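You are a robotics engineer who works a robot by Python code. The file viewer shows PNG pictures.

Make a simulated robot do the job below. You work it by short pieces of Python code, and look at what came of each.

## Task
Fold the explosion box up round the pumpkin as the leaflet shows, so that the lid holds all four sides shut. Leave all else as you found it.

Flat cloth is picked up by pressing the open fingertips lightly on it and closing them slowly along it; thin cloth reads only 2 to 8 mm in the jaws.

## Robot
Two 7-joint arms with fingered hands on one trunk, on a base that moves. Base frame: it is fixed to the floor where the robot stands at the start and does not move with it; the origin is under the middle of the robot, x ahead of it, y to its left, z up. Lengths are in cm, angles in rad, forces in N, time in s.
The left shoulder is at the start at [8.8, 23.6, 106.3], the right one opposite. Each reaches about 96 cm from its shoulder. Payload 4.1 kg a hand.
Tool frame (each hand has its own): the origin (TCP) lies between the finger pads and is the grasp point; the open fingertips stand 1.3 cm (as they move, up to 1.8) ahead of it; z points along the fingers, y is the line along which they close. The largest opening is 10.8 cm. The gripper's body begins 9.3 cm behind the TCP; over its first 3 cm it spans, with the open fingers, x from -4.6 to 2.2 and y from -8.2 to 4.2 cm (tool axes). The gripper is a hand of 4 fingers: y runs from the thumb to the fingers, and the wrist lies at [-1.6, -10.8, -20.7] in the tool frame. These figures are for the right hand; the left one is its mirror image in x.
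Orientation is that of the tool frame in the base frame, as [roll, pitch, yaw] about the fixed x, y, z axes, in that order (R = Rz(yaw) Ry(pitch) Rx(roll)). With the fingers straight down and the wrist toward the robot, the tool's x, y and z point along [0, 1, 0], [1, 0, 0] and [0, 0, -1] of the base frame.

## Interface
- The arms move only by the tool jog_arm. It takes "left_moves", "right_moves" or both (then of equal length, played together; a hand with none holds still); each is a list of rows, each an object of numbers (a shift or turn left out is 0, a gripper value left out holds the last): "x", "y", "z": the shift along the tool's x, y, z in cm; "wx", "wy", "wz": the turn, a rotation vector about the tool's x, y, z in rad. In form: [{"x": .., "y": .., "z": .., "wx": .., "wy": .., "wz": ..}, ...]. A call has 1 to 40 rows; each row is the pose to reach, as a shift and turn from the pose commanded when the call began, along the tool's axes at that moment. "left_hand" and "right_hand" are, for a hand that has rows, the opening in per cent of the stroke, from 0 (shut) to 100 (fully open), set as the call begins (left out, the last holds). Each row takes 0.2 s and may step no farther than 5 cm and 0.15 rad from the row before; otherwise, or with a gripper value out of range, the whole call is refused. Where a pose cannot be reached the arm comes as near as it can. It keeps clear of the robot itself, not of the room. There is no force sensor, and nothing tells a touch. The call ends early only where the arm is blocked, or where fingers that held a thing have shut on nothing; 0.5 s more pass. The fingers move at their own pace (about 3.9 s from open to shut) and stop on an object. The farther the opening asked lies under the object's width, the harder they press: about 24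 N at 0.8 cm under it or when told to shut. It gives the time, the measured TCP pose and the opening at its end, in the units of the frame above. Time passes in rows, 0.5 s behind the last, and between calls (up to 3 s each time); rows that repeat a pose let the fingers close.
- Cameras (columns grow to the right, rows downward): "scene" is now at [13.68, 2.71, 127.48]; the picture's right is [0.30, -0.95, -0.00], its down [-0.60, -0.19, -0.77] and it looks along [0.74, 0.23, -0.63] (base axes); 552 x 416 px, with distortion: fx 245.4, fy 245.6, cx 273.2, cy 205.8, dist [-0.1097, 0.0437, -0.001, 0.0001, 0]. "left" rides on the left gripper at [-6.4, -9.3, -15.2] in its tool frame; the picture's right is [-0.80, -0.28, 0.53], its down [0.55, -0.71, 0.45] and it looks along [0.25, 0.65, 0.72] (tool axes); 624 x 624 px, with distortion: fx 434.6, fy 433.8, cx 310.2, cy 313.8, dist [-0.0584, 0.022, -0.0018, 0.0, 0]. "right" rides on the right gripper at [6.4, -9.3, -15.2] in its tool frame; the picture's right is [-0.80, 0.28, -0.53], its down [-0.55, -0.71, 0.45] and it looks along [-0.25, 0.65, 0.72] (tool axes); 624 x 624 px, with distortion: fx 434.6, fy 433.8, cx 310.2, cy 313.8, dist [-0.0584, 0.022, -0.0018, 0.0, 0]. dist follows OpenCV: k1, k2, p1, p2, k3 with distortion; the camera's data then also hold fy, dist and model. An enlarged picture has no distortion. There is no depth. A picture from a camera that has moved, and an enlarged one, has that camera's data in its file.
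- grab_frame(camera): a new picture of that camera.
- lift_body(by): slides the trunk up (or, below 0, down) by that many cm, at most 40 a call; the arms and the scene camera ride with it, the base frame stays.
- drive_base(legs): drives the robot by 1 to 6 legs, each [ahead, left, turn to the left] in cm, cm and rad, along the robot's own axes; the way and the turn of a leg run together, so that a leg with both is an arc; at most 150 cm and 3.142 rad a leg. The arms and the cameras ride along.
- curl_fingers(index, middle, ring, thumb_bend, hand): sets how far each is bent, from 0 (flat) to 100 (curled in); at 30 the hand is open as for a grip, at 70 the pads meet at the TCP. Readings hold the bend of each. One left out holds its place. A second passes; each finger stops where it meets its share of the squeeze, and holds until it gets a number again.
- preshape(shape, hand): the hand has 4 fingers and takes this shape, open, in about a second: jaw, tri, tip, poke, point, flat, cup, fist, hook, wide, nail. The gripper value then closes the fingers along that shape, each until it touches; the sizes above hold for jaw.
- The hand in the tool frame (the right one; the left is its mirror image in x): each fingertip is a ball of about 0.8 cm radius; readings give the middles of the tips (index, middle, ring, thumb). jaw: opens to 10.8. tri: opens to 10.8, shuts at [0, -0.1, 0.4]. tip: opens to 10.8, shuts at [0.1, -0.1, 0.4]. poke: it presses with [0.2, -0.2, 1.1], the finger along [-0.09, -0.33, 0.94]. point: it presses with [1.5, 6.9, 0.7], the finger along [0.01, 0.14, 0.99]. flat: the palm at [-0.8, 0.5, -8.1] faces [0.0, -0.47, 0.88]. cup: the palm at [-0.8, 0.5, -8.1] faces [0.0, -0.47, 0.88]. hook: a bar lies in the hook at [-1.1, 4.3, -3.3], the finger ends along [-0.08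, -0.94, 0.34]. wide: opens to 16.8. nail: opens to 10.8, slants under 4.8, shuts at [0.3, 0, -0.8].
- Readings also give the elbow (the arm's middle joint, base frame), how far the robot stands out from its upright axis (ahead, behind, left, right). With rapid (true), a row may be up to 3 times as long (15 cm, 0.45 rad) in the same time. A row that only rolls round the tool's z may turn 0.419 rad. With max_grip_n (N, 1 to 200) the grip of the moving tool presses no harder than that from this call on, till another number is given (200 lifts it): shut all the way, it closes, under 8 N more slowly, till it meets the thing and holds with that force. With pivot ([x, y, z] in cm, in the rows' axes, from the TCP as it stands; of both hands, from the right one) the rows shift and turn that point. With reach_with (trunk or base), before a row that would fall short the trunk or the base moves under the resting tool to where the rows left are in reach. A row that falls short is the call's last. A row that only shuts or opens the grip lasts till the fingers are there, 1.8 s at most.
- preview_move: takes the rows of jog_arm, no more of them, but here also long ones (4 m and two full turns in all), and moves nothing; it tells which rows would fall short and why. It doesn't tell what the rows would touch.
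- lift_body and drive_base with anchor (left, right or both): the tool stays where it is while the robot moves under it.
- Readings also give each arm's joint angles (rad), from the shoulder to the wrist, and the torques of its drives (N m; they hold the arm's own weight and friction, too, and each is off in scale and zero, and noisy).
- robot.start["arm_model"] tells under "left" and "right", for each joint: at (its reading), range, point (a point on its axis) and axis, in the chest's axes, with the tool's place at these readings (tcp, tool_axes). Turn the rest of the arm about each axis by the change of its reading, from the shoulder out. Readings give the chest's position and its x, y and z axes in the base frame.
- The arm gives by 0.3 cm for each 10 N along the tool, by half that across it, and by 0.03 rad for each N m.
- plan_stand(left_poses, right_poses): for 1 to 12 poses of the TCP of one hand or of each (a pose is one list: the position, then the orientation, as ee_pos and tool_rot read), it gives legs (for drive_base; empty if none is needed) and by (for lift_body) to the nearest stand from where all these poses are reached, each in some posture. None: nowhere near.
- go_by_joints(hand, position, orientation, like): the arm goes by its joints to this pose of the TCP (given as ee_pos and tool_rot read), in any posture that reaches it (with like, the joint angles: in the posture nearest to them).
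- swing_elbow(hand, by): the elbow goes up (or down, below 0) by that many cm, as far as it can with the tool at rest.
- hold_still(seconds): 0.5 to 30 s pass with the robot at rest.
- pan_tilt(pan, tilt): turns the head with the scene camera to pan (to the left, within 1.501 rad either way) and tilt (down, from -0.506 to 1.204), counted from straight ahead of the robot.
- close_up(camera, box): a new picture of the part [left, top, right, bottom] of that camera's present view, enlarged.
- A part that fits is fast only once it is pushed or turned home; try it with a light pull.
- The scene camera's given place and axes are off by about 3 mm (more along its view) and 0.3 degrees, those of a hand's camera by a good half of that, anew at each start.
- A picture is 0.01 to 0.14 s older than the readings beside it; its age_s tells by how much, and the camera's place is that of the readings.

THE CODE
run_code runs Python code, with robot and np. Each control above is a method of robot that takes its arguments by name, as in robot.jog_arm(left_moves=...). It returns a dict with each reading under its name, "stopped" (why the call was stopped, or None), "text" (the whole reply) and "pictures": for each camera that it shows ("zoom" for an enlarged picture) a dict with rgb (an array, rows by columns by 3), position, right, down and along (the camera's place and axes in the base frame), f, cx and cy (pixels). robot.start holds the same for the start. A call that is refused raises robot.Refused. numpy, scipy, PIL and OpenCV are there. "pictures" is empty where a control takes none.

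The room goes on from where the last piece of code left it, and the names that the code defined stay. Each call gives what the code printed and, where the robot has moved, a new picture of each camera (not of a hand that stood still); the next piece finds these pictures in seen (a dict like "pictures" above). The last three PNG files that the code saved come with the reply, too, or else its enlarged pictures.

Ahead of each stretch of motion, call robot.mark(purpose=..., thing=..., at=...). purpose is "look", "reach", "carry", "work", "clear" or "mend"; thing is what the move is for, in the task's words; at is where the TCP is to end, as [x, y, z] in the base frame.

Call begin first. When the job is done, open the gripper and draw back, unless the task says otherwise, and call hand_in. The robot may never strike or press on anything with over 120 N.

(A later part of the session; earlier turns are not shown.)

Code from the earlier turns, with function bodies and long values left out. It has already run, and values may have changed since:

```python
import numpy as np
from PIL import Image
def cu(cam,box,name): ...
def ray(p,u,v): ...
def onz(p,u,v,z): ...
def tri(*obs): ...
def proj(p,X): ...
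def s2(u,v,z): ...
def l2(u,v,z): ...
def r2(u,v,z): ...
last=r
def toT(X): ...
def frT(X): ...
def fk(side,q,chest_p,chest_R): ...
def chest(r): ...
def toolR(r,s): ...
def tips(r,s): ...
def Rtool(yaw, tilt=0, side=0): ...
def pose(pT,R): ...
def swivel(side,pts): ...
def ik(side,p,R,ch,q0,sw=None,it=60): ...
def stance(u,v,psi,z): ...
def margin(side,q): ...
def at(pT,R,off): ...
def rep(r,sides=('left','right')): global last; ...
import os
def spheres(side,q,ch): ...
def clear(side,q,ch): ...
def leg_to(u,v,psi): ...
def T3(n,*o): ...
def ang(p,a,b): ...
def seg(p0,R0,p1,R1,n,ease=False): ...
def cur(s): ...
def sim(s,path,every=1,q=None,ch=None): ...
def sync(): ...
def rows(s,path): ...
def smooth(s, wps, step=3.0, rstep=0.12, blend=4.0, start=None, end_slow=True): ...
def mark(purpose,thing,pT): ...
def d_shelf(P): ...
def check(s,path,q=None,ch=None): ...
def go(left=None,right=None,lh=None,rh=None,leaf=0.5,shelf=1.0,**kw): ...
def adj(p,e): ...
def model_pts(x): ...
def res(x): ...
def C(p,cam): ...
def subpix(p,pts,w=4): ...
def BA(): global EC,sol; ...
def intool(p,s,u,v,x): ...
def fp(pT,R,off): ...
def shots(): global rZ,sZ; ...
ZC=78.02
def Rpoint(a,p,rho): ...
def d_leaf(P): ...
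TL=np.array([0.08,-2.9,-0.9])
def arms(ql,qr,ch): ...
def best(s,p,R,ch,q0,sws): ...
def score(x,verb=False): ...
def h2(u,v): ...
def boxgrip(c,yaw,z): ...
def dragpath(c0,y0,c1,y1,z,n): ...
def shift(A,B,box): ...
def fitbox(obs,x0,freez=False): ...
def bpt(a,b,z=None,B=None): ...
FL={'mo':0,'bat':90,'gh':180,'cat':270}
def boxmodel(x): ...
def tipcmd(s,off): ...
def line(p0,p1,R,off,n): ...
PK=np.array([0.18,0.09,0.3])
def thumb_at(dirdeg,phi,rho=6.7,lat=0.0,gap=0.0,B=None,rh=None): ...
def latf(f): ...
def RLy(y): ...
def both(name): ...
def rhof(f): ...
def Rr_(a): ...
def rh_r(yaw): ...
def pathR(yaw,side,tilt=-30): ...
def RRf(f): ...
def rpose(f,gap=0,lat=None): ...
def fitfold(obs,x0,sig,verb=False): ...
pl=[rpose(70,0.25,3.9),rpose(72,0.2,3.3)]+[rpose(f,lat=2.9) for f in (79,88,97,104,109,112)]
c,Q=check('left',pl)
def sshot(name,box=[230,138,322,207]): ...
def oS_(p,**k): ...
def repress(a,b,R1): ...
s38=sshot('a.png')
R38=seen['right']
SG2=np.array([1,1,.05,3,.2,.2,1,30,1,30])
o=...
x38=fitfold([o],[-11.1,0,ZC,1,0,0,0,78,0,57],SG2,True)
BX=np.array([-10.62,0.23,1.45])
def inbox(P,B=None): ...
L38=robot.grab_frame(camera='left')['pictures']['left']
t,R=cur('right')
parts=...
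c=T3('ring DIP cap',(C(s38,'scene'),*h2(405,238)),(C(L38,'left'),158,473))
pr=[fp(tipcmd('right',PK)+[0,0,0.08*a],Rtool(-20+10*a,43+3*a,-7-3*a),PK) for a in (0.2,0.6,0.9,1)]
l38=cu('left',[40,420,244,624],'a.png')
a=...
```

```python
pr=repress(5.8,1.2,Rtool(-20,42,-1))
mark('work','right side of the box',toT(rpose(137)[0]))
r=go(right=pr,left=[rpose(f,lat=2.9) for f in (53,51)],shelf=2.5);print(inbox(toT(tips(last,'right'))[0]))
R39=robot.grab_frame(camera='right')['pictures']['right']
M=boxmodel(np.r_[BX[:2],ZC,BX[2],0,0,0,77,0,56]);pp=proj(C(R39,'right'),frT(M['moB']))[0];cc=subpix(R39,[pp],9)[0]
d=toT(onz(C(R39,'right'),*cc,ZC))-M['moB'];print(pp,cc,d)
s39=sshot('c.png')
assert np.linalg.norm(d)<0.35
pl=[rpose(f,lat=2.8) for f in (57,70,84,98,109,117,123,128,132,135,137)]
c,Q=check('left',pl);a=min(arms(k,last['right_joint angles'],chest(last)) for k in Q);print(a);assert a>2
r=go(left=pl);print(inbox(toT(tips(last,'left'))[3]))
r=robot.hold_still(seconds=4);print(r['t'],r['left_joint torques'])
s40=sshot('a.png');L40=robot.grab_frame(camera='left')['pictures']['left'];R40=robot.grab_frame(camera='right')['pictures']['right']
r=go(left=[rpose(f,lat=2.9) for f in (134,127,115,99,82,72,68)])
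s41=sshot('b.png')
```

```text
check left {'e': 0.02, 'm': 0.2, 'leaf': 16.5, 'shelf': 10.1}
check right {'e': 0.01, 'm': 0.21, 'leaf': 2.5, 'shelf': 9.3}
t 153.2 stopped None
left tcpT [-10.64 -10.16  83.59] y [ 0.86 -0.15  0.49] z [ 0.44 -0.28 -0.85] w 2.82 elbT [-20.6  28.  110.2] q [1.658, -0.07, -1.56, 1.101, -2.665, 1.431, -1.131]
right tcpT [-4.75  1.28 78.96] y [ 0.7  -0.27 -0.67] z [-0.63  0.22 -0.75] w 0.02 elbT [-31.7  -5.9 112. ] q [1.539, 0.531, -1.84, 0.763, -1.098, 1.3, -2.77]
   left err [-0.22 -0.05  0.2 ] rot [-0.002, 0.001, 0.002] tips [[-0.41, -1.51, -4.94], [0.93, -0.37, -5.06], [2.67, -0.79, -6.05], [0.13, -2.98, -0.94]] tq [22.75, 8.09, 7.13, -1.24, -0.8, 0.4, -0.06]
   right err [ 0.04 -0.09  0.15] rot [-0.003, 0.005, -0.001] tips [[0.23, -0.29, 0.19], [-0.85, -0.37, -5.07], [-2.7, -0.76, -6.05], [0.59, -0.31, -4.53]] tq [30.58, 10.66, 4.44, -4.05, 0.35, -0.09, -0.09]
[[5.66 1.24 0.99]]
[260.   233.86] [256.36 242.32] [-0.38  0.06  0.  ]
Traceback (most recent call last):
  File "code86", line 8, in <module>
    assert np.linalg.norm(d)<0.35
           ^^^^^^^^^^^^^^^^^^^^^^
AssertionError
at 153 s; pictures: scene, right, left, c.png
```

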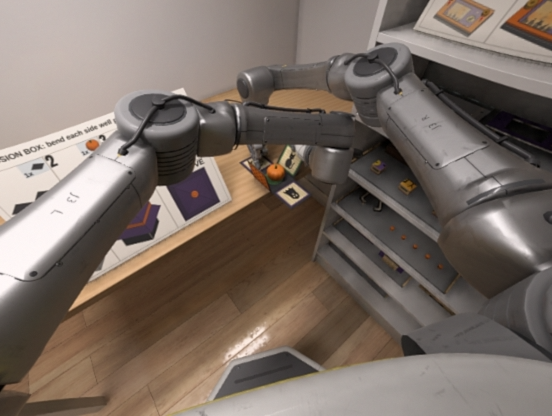

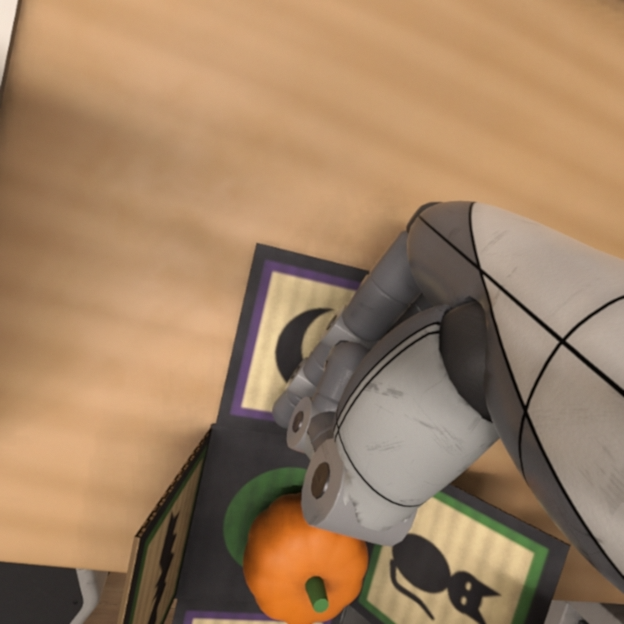

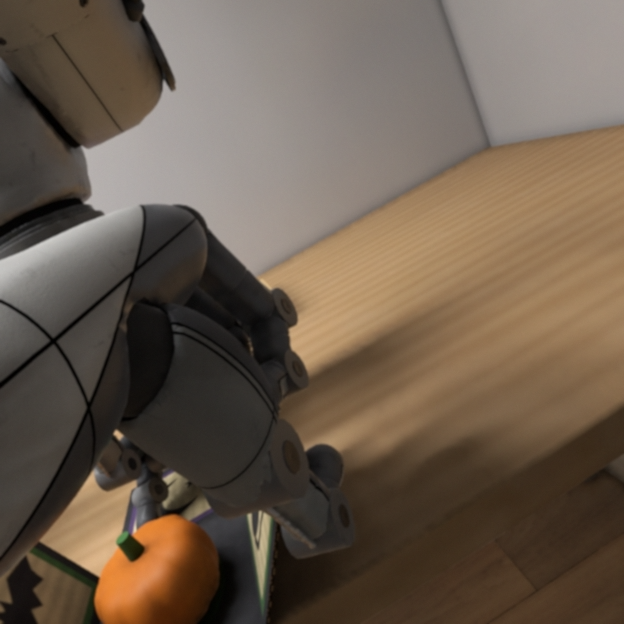

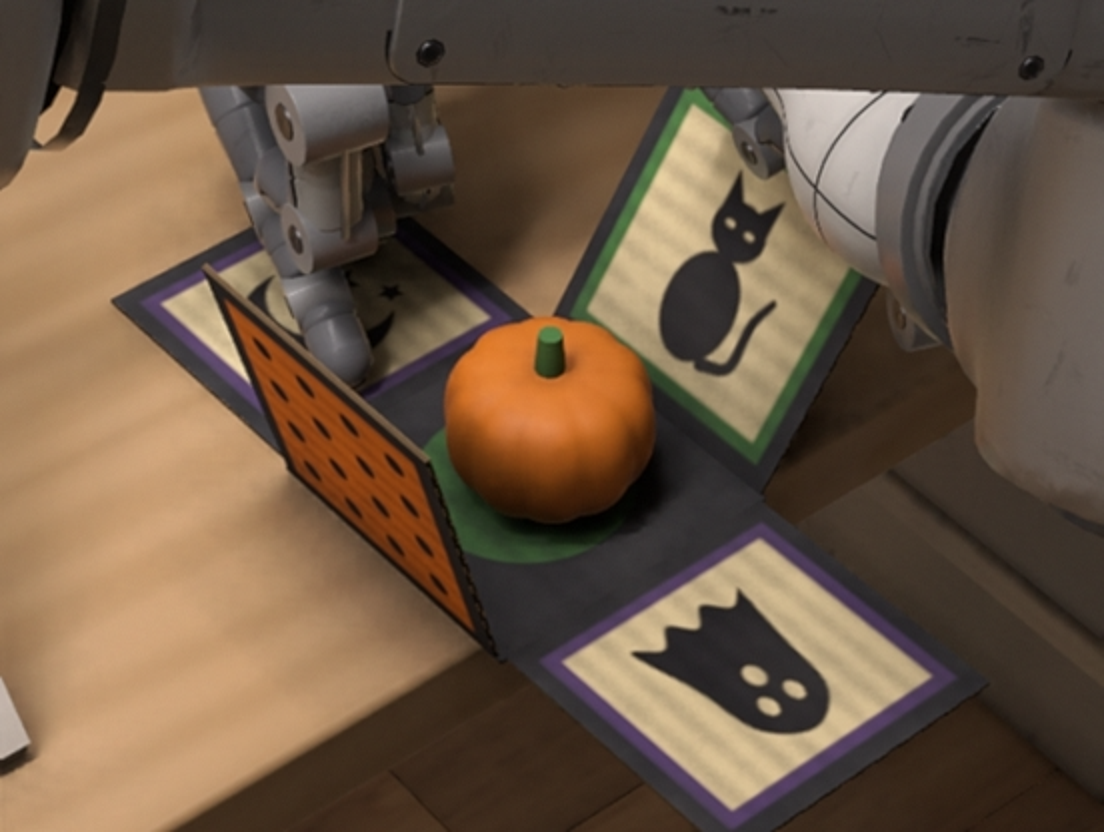

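```python
BX=np.array([-10.68,0.22,1.45])
pl=[rpose(f,lat=2.8) for f in (57,70,84,98,109,117,123,128,132,135,137)]
c,Q=check('left',pl);a=min(arms(k,last['right_joint angles'],chest(last)) for k in Q);print(a);assert a>2
r=go(left=pl);print(inbox(toT(tips(last,'left'))[3]))
r=robot.hold_still(seconds=4);print(r['t'],r['left_joint torques'],r['right_joint torques'])
s40=sshot('a.png');L40,R40=both('c.png')
r=go(left=[rpose(f,lat=2.9) for f in (134,127,115,99,82,72,68)])
s41=sshot('b.png')
```

```text
2.3
check left {'e': 0.01, 'm': 0.21, 'leaf': 12.4, 'shelf': 10.2}
t 155.8 stopped None
left tcpT [-10.75  -0.7   83.9 ] y [ 0.86 -0.08  0.5 ] z [ 0.49 -0.13 -0.86] w 2.81 elbT [-17.5  30.7 113.8] q [1.709, 0.045, -1.655, 1.363, -2.522, 1.665, -1.021]
   left err [-0.21 -0.11  0.13] rot [-0.0, -0.004, -0.004] tips [[-0.41, -1.51, -4.94], [0.93, -0.37, -5.06], [2.67, -0.79, -6.05], [0.13, -2.98, -0.94]] tq [21.27, 9.23, 6.95, -1.86, -0.46, 0.86, -0.14]
[[-3.09 -0.34  5.2 ]]
159.9 [21.53, 8.59, 7.43, -1.69, -0.48, 0.73, -0.12] [30.06, 8.43, 4.59, -5.45, 0.44, -0.07, -0.07]
check left {'e': 0.01, 'm': 0.28, 'leaf': 12.7, 'shelf': 10.6}
t 161.8 stopped None
left tcpT [-10.59  -8.59  84.62] y [ 0.86 -0.13  0.5 ] z [ 0.47 -0.23 -0.85] w 2.81 elbT [-20.3  28.3 111.4] q [1.674, -0.058, -1.552, 1.133, -2.637, 1.511, -1.143]
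   left err [-0.1  -0.16 -0.08] rot [-0.007, 0.005, 0.004] tips [[-0.41, -1.51, -4.94], [0.93, -0.37, -5.06], [2.67, -0.79, -6.05], [0.13, -2.98, -0.94]] tq [22.3, 8.87, 7.42, -1.06, -0.84, 0.44, -0.01]
at 162 s; pictures: scene, left, a.png, c.png, b.png
```

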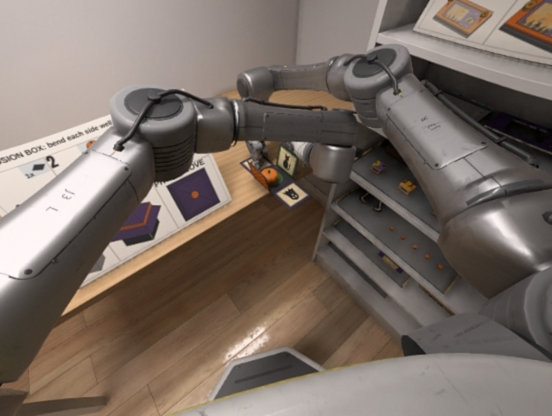

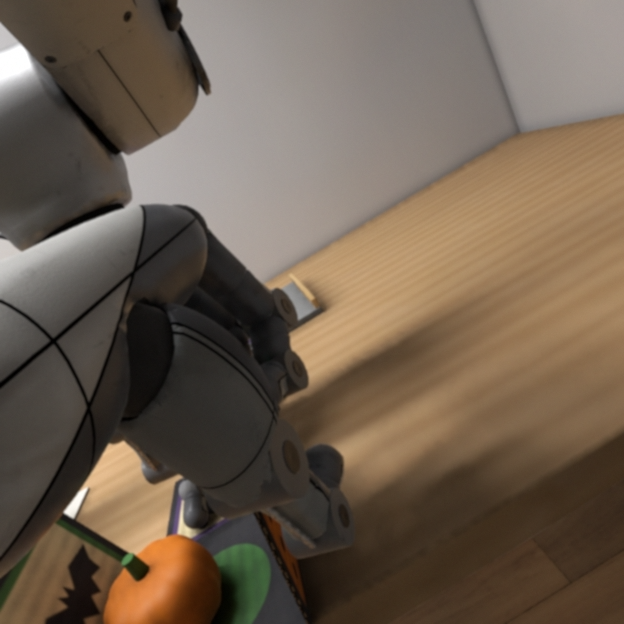

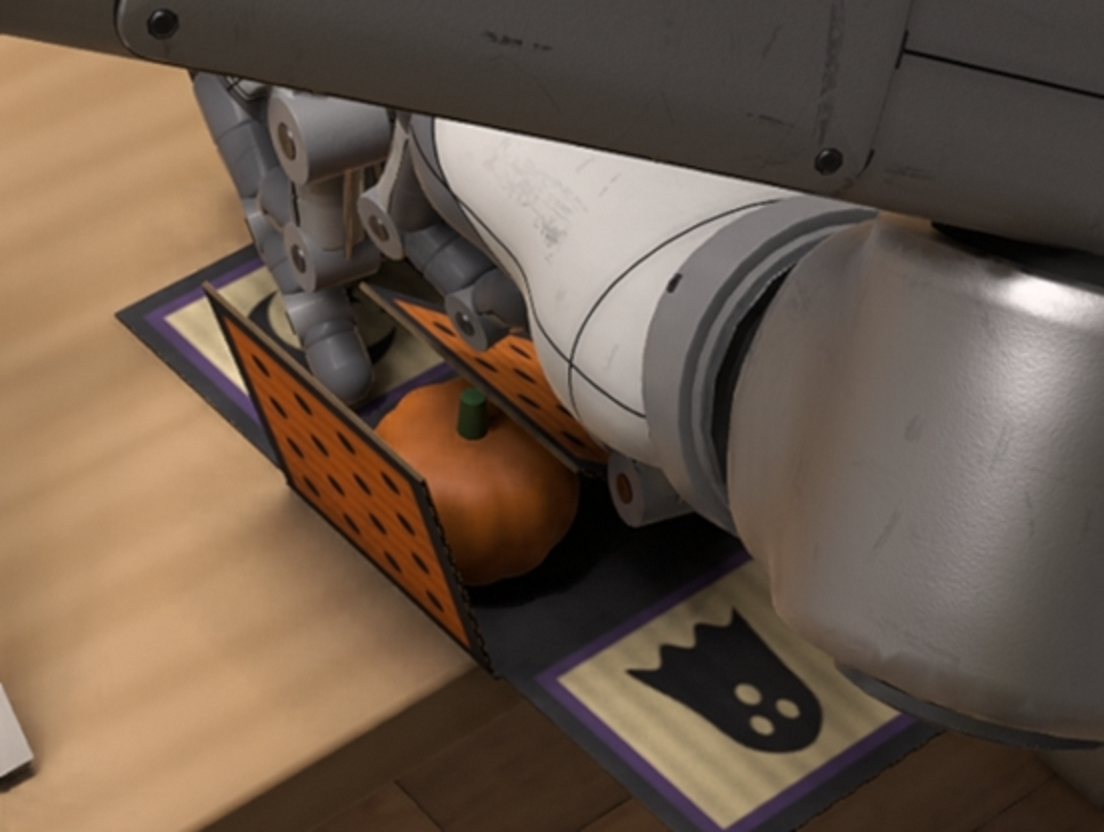

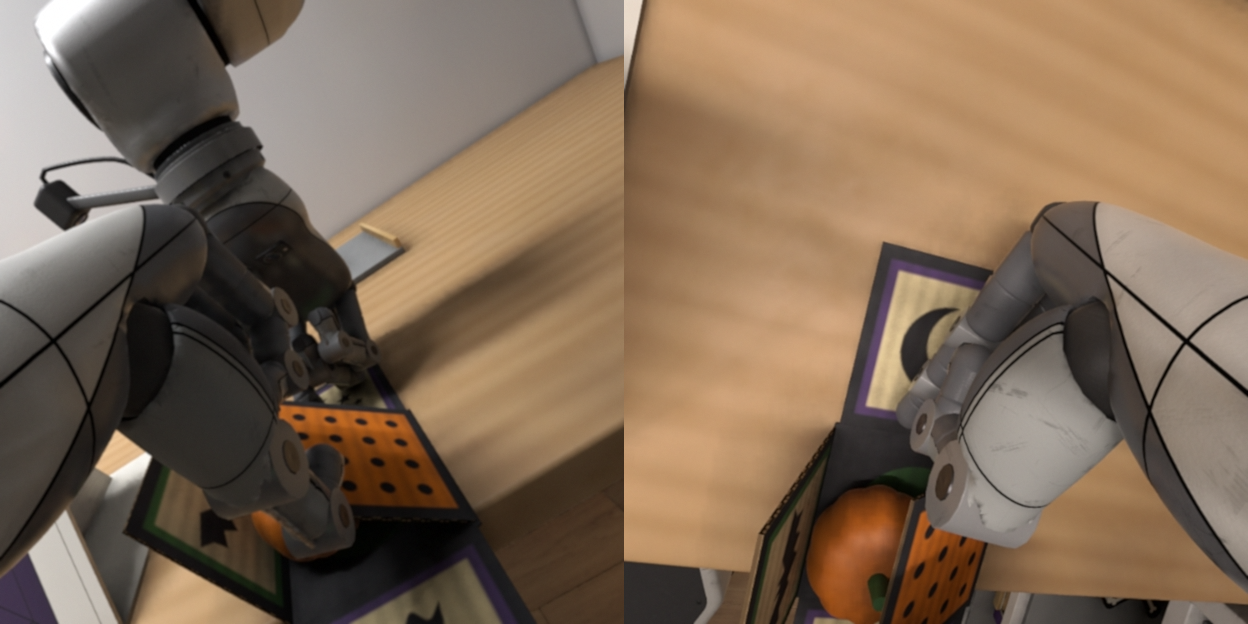

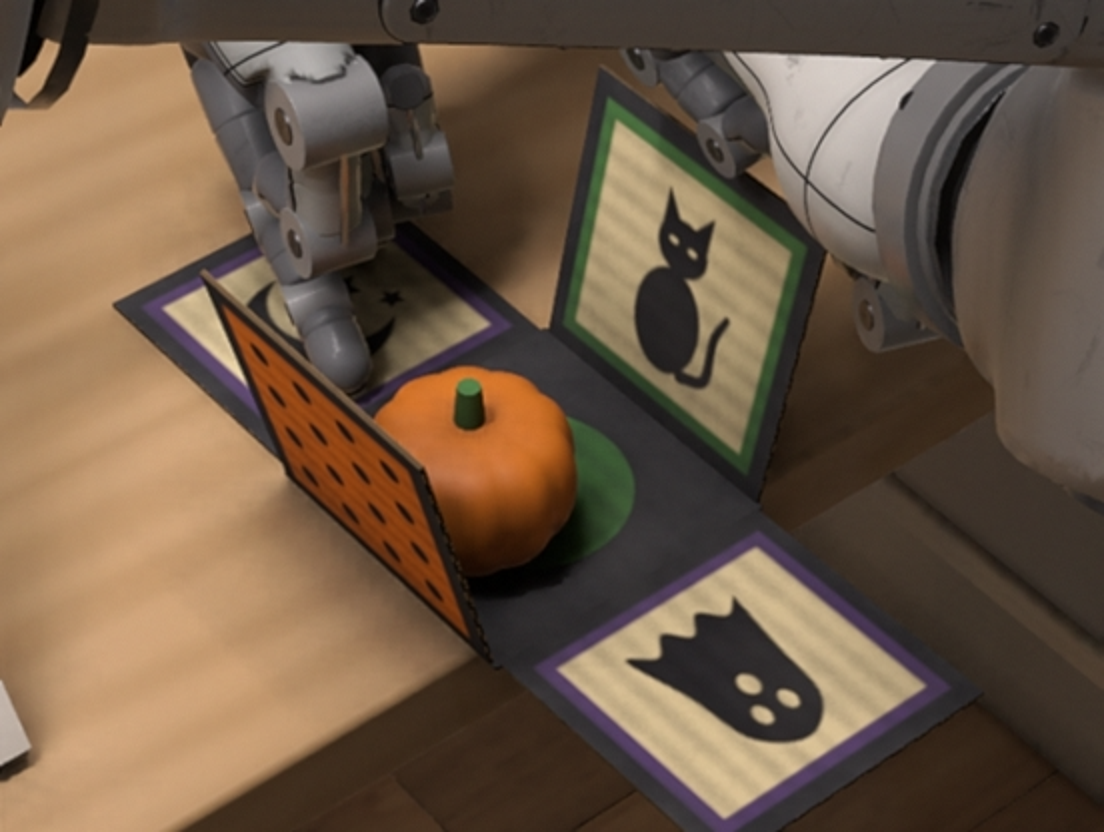

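```python
x40=fitfold([oS_(s40,moB=(114,315),batA=(205,285),batB=(425,481),bata=(287,484),batb=(495,679),catB=(361,284),catA=(580,472))],[-10.7,.2,ZC,1,0,0,0,78,0,137],SG2,True)
x41=fitfold([oS_(s41,moB=(112,304),batA=(203,272),batB=(423,469),bata=(285,474),batb=(494,668),ghB=(983,694),cata=(759,503),catb=(551,329),catB=(601,67),catA=(828,240))],[-10.7,.2,ZC,1,0,0,0,78,0,80],SG2,True)
BX=np.r_[x41[:2],x41[3]]
print('pumpkin',inbox(toT(onz(C(s41,'scene'),*h2(470,470),79.9))),inbox(toT(onz(C(s41,'scene'),*h2(469,386),82.75))))
R41=robot.grab_frame(camera='right')['pictures']['right'];Image.fromarray(R41['rgb']).save('a.png')
```

```text
fold [-10.76   0.39  78.02   0.86  -0.06   0.02   0.01  76.38   0.   138.06] res cm 0.09
{'moB': [-0.02, 0.0], 'batA': [-0.01, -0.03], 'batB': [-0.0, 0.02], 'bata': [0.09, 0.08], 'batb': [-0.02, -0.04], 'catB': [0.0, -0.0], 'catA': [-0.04, -0.02]}
fold [-10.72   0.33  78.02   0.77  -0.07  -0.02  -0.08  76.15   0.91  79.33] res cm 0.13
{'moB': [0.02, -0.01], 'batA': [-0.01, -0.02], 'batB': [-0.0, 0.01], 'bata': [0.13, 0.03], 'batb': [-0.01, -0.06], 'ghB': [0.03, 0.07], 'cata': [-0.05, 0.06], 'catb': [-0.06, 0.07], 'catB': [-0.04, -0.07], 'catA': [-0.01, -0.07]}
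pumpkin [[-0.09  1.75  1.88]] [[-0.14  1.79  4.73]]
at 162 s; pictures: a.png
```

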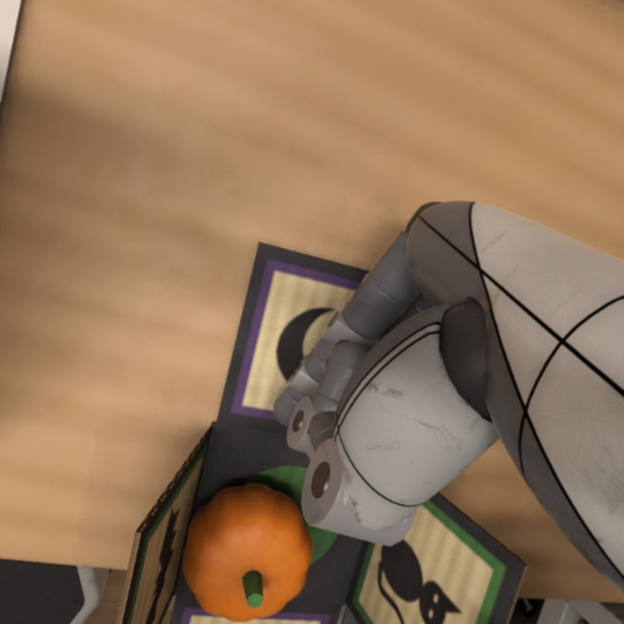

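```python
ra=cu('right',[110,400,260,550],'a.png');rb=cu('right',[410,470,560,620],'b.png');rc_=cu('right',[215,200,365,350],'c.png')
im=Image.new('RGB',(1872,624))
for i,n in enumerate('abc'): im.paste(Image.open(n+'.png'),(624*i,0));os.remove(n+'.png')
im.save('a.png')
```

```text
at 162 s; pictures: a.png
```

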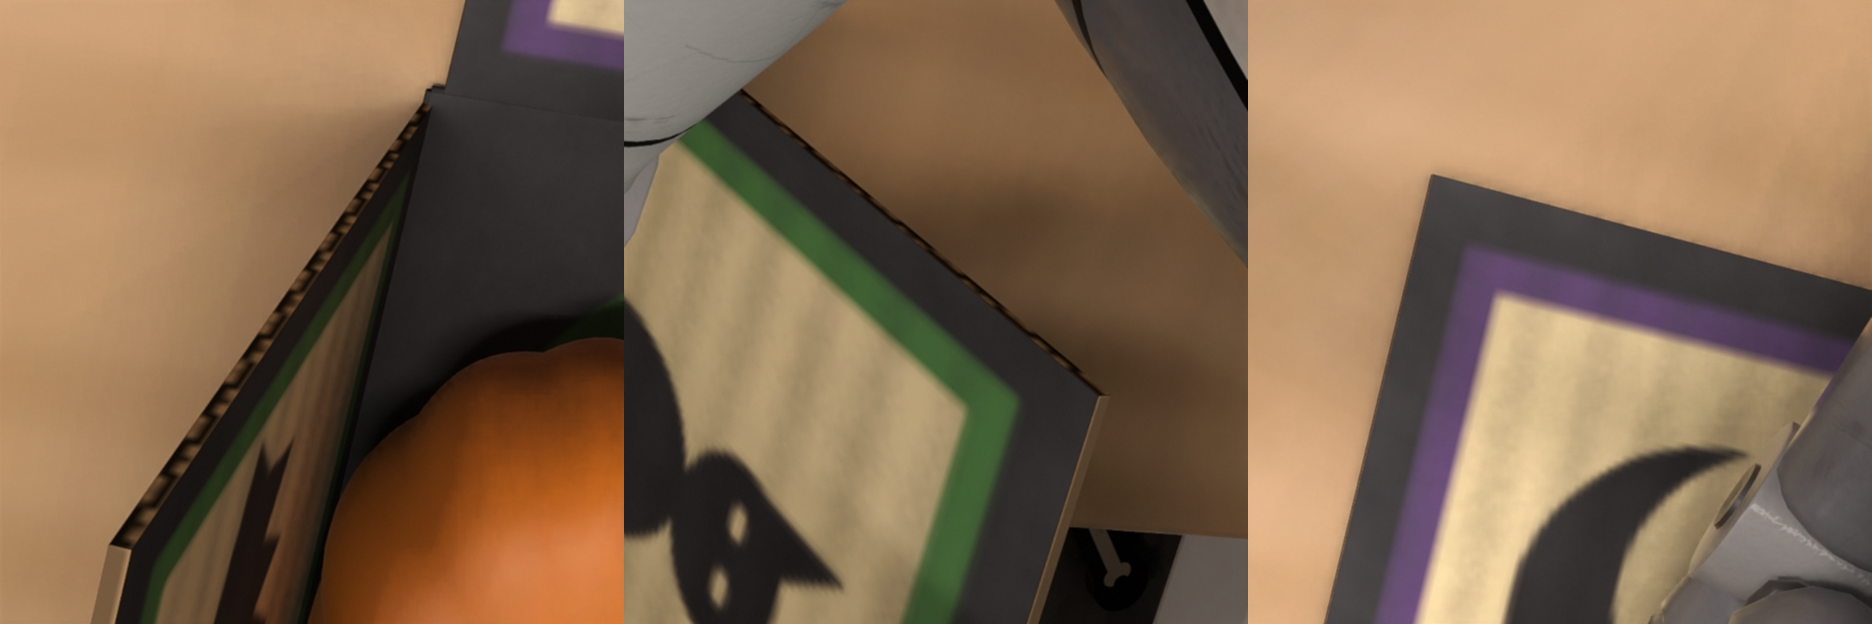

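```python
oR=[(C(ra,'right'),{'batA':(120,547),'bata':(427,103),'mob':(444,91)}),(C(rb,'right'),{'catB':(479,397)}),(C(rc_,'right'),{'moB':(185,175)})]
x=fitfold(oR,x41,np.array([1,1,.2,3,.3,.3,.5,30,1,30]),True)
a=T3('batA',(C(ra,'right'),120,547),(C(s41,'scene'),*h2(203,272)));b=T3('catB',(C(rb,'right'),479,397),(C(s41,'scene'),*h2(601,67)));c=T3('bata',(C(ra,'right'),427,100),(C(s41,'scene'),*h2(285,474)));d=T3('moB',(C(rc_,'right'),185,175),(C(s41,'scene'),*h2(112,304)))
print(np.linalg.norm(a-b),inbox(np.array([a,b,c,d])))
```

```text
fold [-10.89   0.36  78.07   0.76  -0.1   -0.01  -0.08  76.35   0.91  77.97] res cm 0.02
{'batA': [0.0, -0.01], 'bata': [0.02, -0.02], 'mob': [-0.01, 0.01]}
{'catB': [0.0, 0.0]}
{'moB': [-0.01, 0.01]}
batA [-6.83  6.6  85.93] [0.04, 0.04]
catB [-6.65 -5.35 86.  ] [0.07, 0.07]
bata [-6.73  4.76 78.23] [0.07, 0.07]
moB [ 1.37  4.68 78.16] [0.04, 0.04]
11.94864391198025 [[ 3.97  6.22  7.91]
 [ 3.99 -5.73  7.98]
 [ 4.05  4.37  0.21]
 [12.15  4.19  0.14]]
at 162 s; pictures: none, as the robot has not moved
```

```python
BX=np.array([-10.78,0.34,0.77])
def lpose(f,lat=2.8): return fp(thumb_at(90,f,rhof(f),lat,rh=0.9),RLy(-8),TL)
pl=smooth('left',[fp(bpt(-6.3,-7.6,85),RRf(80),TL),fp(bpt(-6.8,0,85.3),RLy(-8),TL),fp(bpt(-6.3,7.9,85),RLy(-8),TL),lpose(68,3.0)],step=2.4,blend=1.0)
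pl=pl[:-1]+[lpose(f) for f in (71,80,93,105,114,121,127,131,134.5,137,138)]
c,Q=check('left',pl);a=min(arms(k,last['right_joint angles'],chest(last)) for k in Q);print(a);assert a>2
print(inbox(np.array([toT(p+R@TL) for p,R in pl])).round(1).tolist())
mark('work','left side of the box',toT(pl[-1][0]))
r=go(left=pl);print(inbox(toT(tips(last,'left'))[3]))
r=robot.hold_still(seconds=10);print(r['t'],r['left_joint torques'],r['right_joint torques'])
L42,R42=both('c.png')
r=go(left=[lpose(f) for f in (134,127,115,99,82,74,70)])
R43=robot.grab_frame(camera='right')['pictures']['right'];Image.fromarray(R43['rgb']).save('a.png')
```

```text
2.4
[[-3.6, -8.0, 6.2], [-5.3, -7.7, 6.7], [-6.4, -6.4, 7.0], [-6.5, -4.2, 7.1], [-6.7, -2.0, 7.2], [-6.8, 0.2, 7.3], [-6.6, 2.5, 7.2], [-6.5, 4.7, 7.1], [-6.4, 7.0, 7.0], [-5.0, 7.8, 6.6], [-3.7, 7.8, 6.3], [-2.8, 7.4, 6.2], [-2.8, 6.4, 6.7], [-2.8, 4.8, 7.0], [-2.8, 3.4, 6.9], [-2.8, 2.4, 6.5], [-2.8, 1.7, 6.1], [-2.8, 1.1, 5.7], [-2.8, 0.8, 5.4], [-2.8, 0.4, 5.2], [-2.8, 0.2, 5.0], [-2.8, 0.1, 4.9]]
check left {'e': 0.02, 'm': 0.14, 'leaf': 7.8, 'shelf': 10.4}
Traceback (most recent call last):
  File "code91", line 8, in <module>
    r=go(left=pl);print(inbox(toT(tips(last,'left'))[3]))
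  File "code29", line 14, in go
    if not (left and right): assert 'every row is in reach' in t,t
                                    ^^^^^^^^^^^^^^^^^^^^^^^^^^^^
AssertionError: left hand would fall short: row 1, 2, 3, 4 (row 1: the arm would meet the other arm; short by 0.5 cm and 0.0 rad; another posture of the arm reaches the last pose; with reach_with the robot looks for a place from which the rows are in reach)
left fingertips at the last pose, as now bent (base frame): [[71.1, 5.8, 87.1], [70.6, 7.4, 87.6], [68.6, 7.9, 88.1], [71.5, 6.4, 82.9]]
at 162 s; pictures: scene
```

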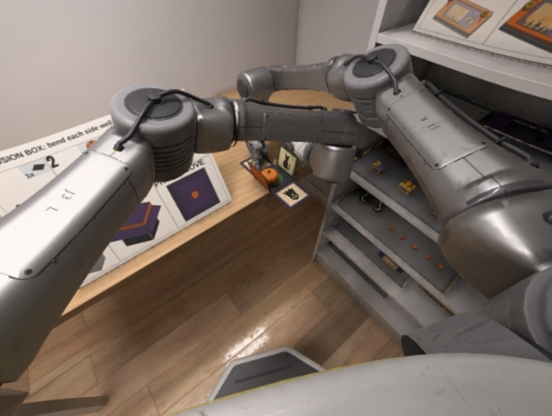

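```python
pl=smooth('left',[fp(bpt(-6.6,-7.3,83.6),RRf(85),TL),fp(bpt(-7.4,0,84.0),RLy(-8),TL),fp(bpt(-6.6,7.9,84.5),RLy(-8),TL),lpose(68,3.0)],step=2.4,blend=1.0)
pl=pl[:-1]+[lpose(f) for f in (71,80,93,105,114,121,127,131,134.5,137,138)]
c,Q=check('left',pl);a=min(arms(k,last['right_joint angles'],chest(last)) for k in Q);print(a);assert a>2
mark('work','left side of the box',toT(pl[-1][0]))
r=go(left=pl);print(inbox(toT(tips(last,'left'))[3]))
r=robot.hold_still(seconds=10);print(r['t'],r['left_joint torques'],r['right_joint torques'])
L42,R42=both('c.png')
r=go(left=[lpose(f) for f in (134,127,115,99,82,74,70)])
R43=robot.grab_frame(camera='right')['pictures']['right'];Image.fromarray(R43['rgb']).save('a.png')
```

```text
3.0
check left {'e': 0.02, 'm': 0.13, 'leaf': 7.8, 'shelf': 10.4}
Traceback (most recent call last):
  File "code92", line 5, in <module>
    r=go(left=pl);print(inbox(toT(tips(last,'left'))[3]))
  File "code29", line 14, in go
    if not (left and right): assert 'every row is in reach' in t,t
                                    ^^^^^^^^^^^^^^^^^^^^^^^^^^^^
AssertionError: left hand would fall short: row 2, 3 (row 2: the arm would meet the other arm; short by 0.9 cm and 0.017 rad; another posture of the arm reaches the last pose; with reach_with the robot looks for a place from which the rows are in reach)
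left fingertips at the last pose, as now bent (base frame): [[71.1, 5.8, 87.1], [70.6, 7.4, 87.6], [68.6, 7.9, 88.1], [71.5, 6.4, 82.9]]
at 162 s; pictures: scene
```

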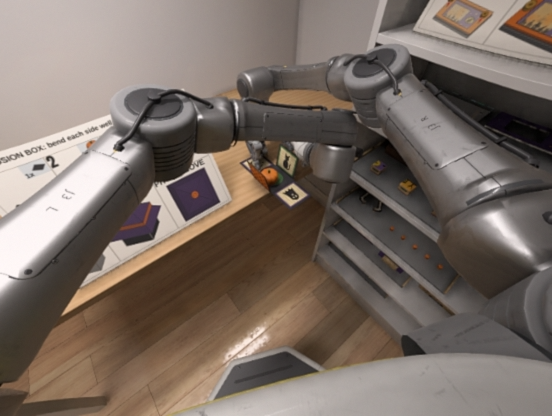

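```python
pl=smooth('left',[fp(bpt(-6.3,-7.5,84.2),Rtool(-20,-30,-12),TL),fp(bpt(-7.2,0,84.3),Rtool(-14,-30,-8),TL),fp(bpt(-6.6,7.9,84.6),RLy(-8),TL),lpose(68,3.0)],step=2.4,blend=1.0)
pl=pl[:-1]+[lpose(f) for f in (71,80,93,105,114,121,127,131,134.5,137,138)]
c,Q=check('left',pl);a=min(arms(k,last['right_joint angles'],chest(last)) for k in Q);print(a);assert a>2
r=go(left=pl);print(inbox(toT(tips(last,'left'))[3]))
r=robot.hold_still(seconds=10);print(r['t'],r['left_joint torques'],r['right_joint torques'])
L42,R42=both('c.png')
r=go(left=[lpose(f) for f in (134,127,115,99,82,74,70)])
R43=robot.grab_frame(camera='right')['pictures']['right'];Image.fromarray(R43['rgb']).save('a.png')
```

```text
3.2
check left {'e': 0.02, 'm': 0.14, 'leaf': 7.8, 'shelf': 11.4}
t 166.7 stopped None
left tcpT [-10.78   0.04  83.72] y [ 0.87 -0.07  0.49] z [ 0.48 -0.15 -0.86] w 2.72 elbT [-18.9  29.6 116.3] q [1.803, 0.042, -1.759, 1.391, -2.405, 1.597, -0.899]
   left err [-0.13  0.02  0.09] rot [0.004, 0.005, 0.001] tips [[-0.41, -1.51, -4.94], [0.93, -0.37, -5.06], [2.67, -0.79, -6.05], [0.07, -2.87, -0.87]] tq [20.36, 8.9, 6.59, -2.21, -0.76, -0.12, 0.11]
[[-2.89  0.14  5.03]]
176.7 [21.34, 9.26, 7.1, -2.59, -0.67, 0.68, 0.04] [28.23, 9.01, 3.26, -5.79, -0.18, -1.37, 0.08]
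check left {'e': 0.01, 'm': 0.34, 'leaf': 7.7, 'shelf': 17.5}
t 178.6 stopped None
left tcpT [-10.7    7.35  84.87] y [ 0.86 -0.07  0.5 ] z [ 0.48 -0.16 -0.86] w 2.77 elbT [-15.6  33.8 118.9] q [1.822, 0.19, -1.784, 1.686, -2.41, 1.691, -0.78]
   left err [ 0.05 -0.07 -0.01] rot [0.0, 0.0, 0.001] tips [[-0.41, -1.51, -4.94], [0.93, -0.37, -5.06], [2.67, -0.79, -6.05], [0.11, -2.94, -0.95]] tq [22.27, 8.77, 7.45, -2.03, -0.36, 0.93, -0.03]
at 179 s; pictures: scene, left, c.png, a.png
```

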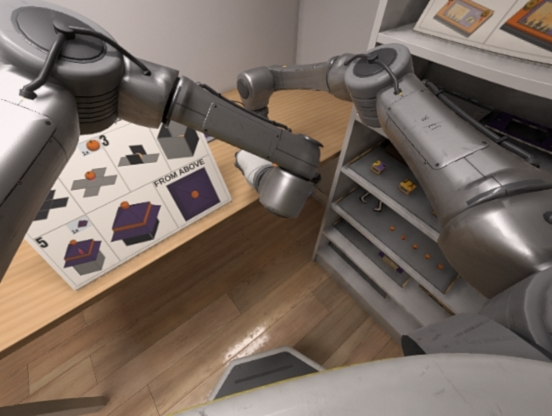

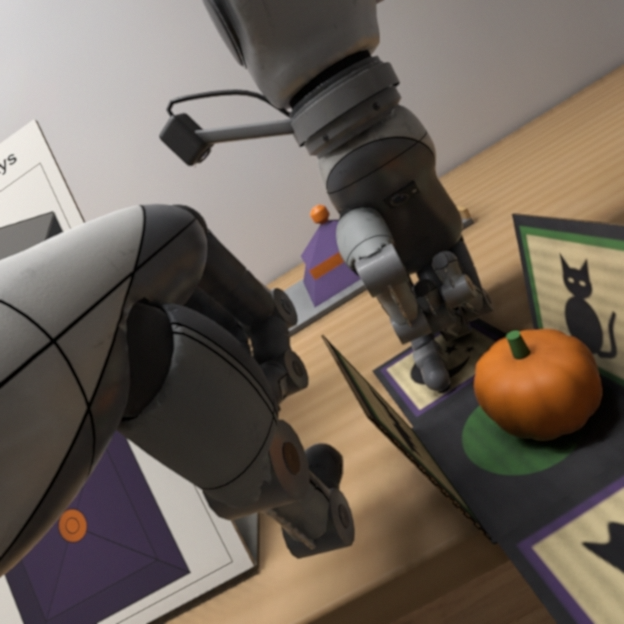

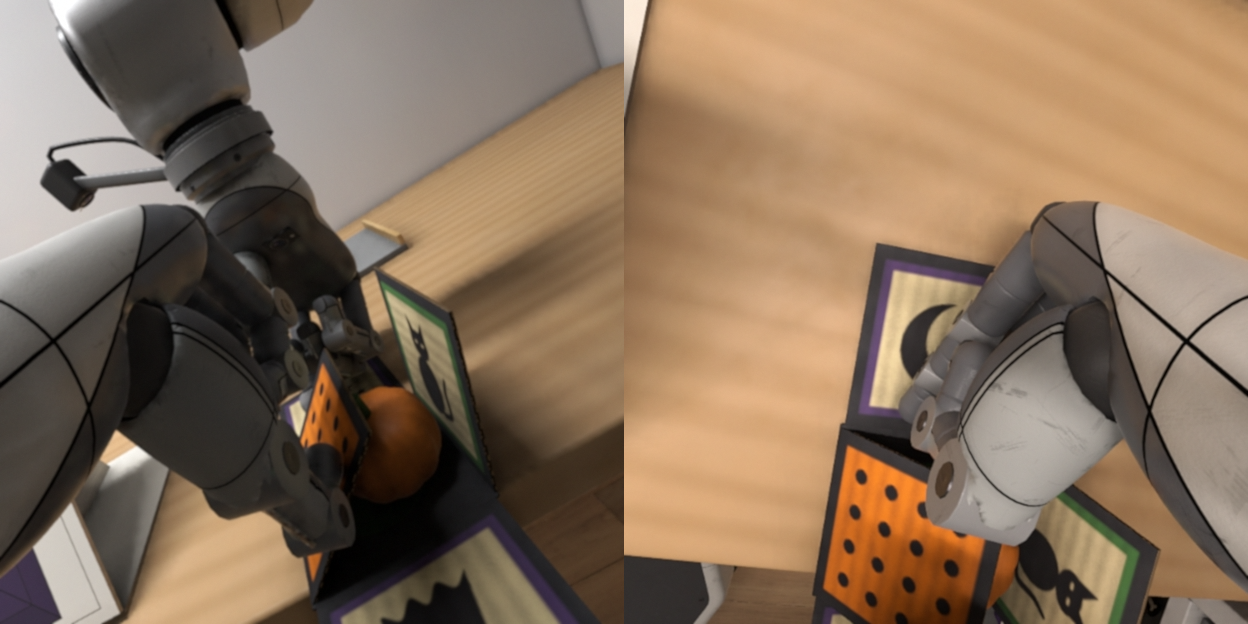

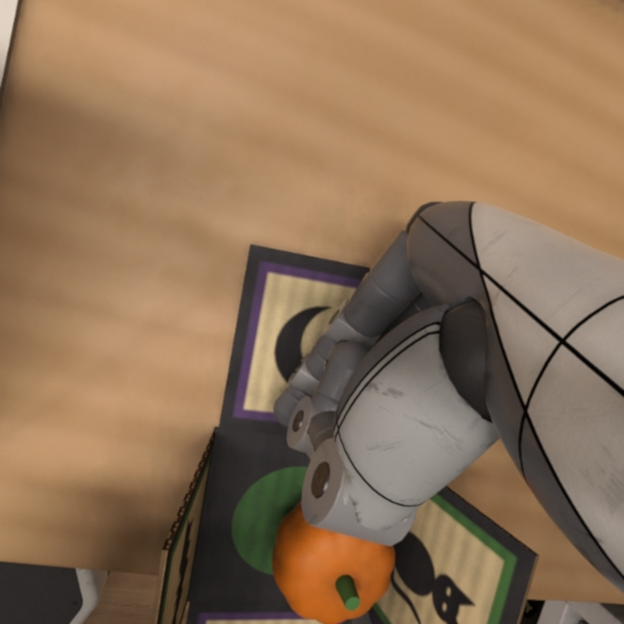

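```python
import inspect
S50=sshot('s50.png')
L50,R50=both('b50.png')
G50=robot.grab_frame(camera='scene')['pictures']['scene'];Image.fromarray(G50['rgb']).resize((1104,832),Image.BICUBIC).save('g50.png')
print(SG2,BX)
```

```text
[ 1.    1.    0.05  3.    0.2   0.2   1.   30.    1.   30.  ] [-10.78   0.34   0.77]
at 179 s; pictures: s50.png, b50.png, g50.png
```

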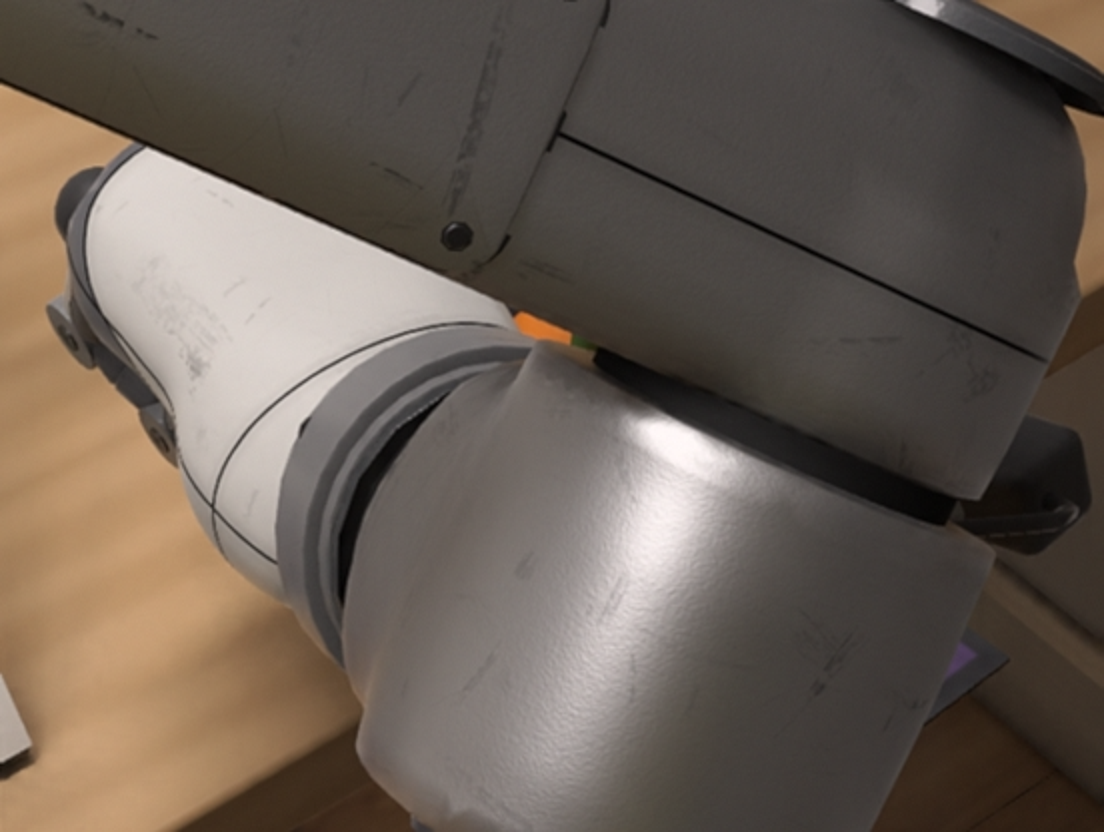

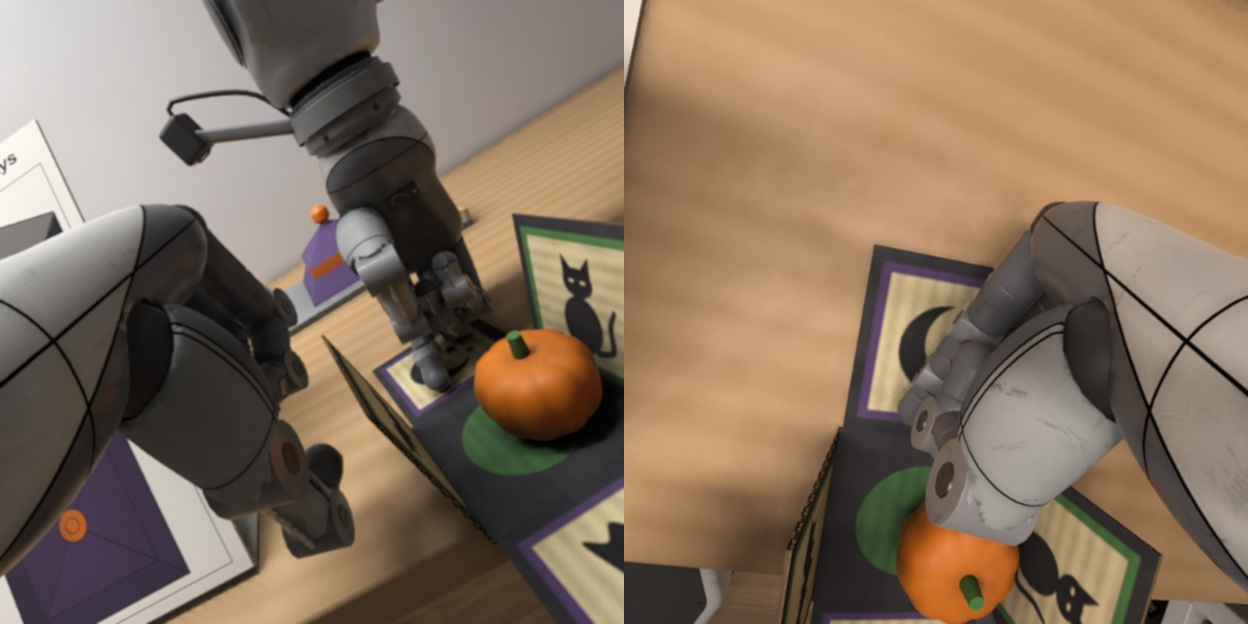

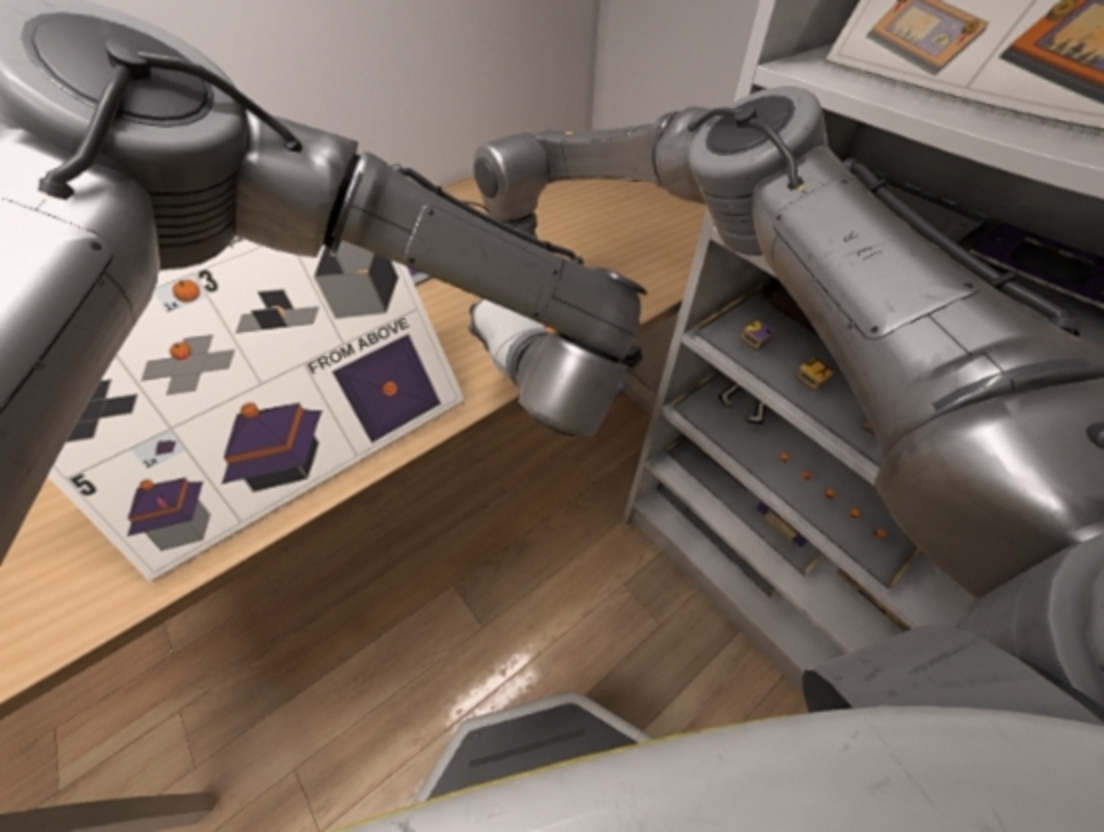

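```python
oL=(C(L50,'left'),dict(batA=(323,336),catB=(513,214),moB=(373,371),bata=(413,428)))
oR=(C(R50,'right'),dict(moB=(251,244),batA=(163,550),bata=(216,430),catB=(537,556)))
X50=fitfold([oL,oR],[BX[0],BX[1],ZC,BX[2]-3,0,0,0,82,0,79],SG2,True)
print(FL)
st=T3('stem',(oL[0],514,336),(oR[0],353,603))
Image.fromarray(L50['rgb'][180:624,280:624]).resize((344*3,444*3),Image.BICUBIC).save('l50.png')
Image.fromarray(R50['rgb'][220:624,130:570]).resize((440*3,404*3),Image.BICUBIC).save('r50.png')
```

```text
fold [-10.76  -0.2   77.95   3.97  -0.02   0.07  -0.34  79.74   0.    78.68] res cm 0.24
{'batA': [-0.24, 0.01], 'catB': [-0.07, -0.02], 'moB': [-0.13, 0.08], 'bata': [-0.12, 0.21]}
{'moB': [0.18, 0.07], 'batA': [0.16, -0.03], 'bata': [0.14, 0.05], 'catB': [0.08, 0.05]}
{'mo': 0, 'bat': 90, 'gh': 180, 'cat': 270}
stem [-10.91  -1.68  82.71] [0.07, 0.07]
at 179 s; pictures: l50.png, r50.png
```

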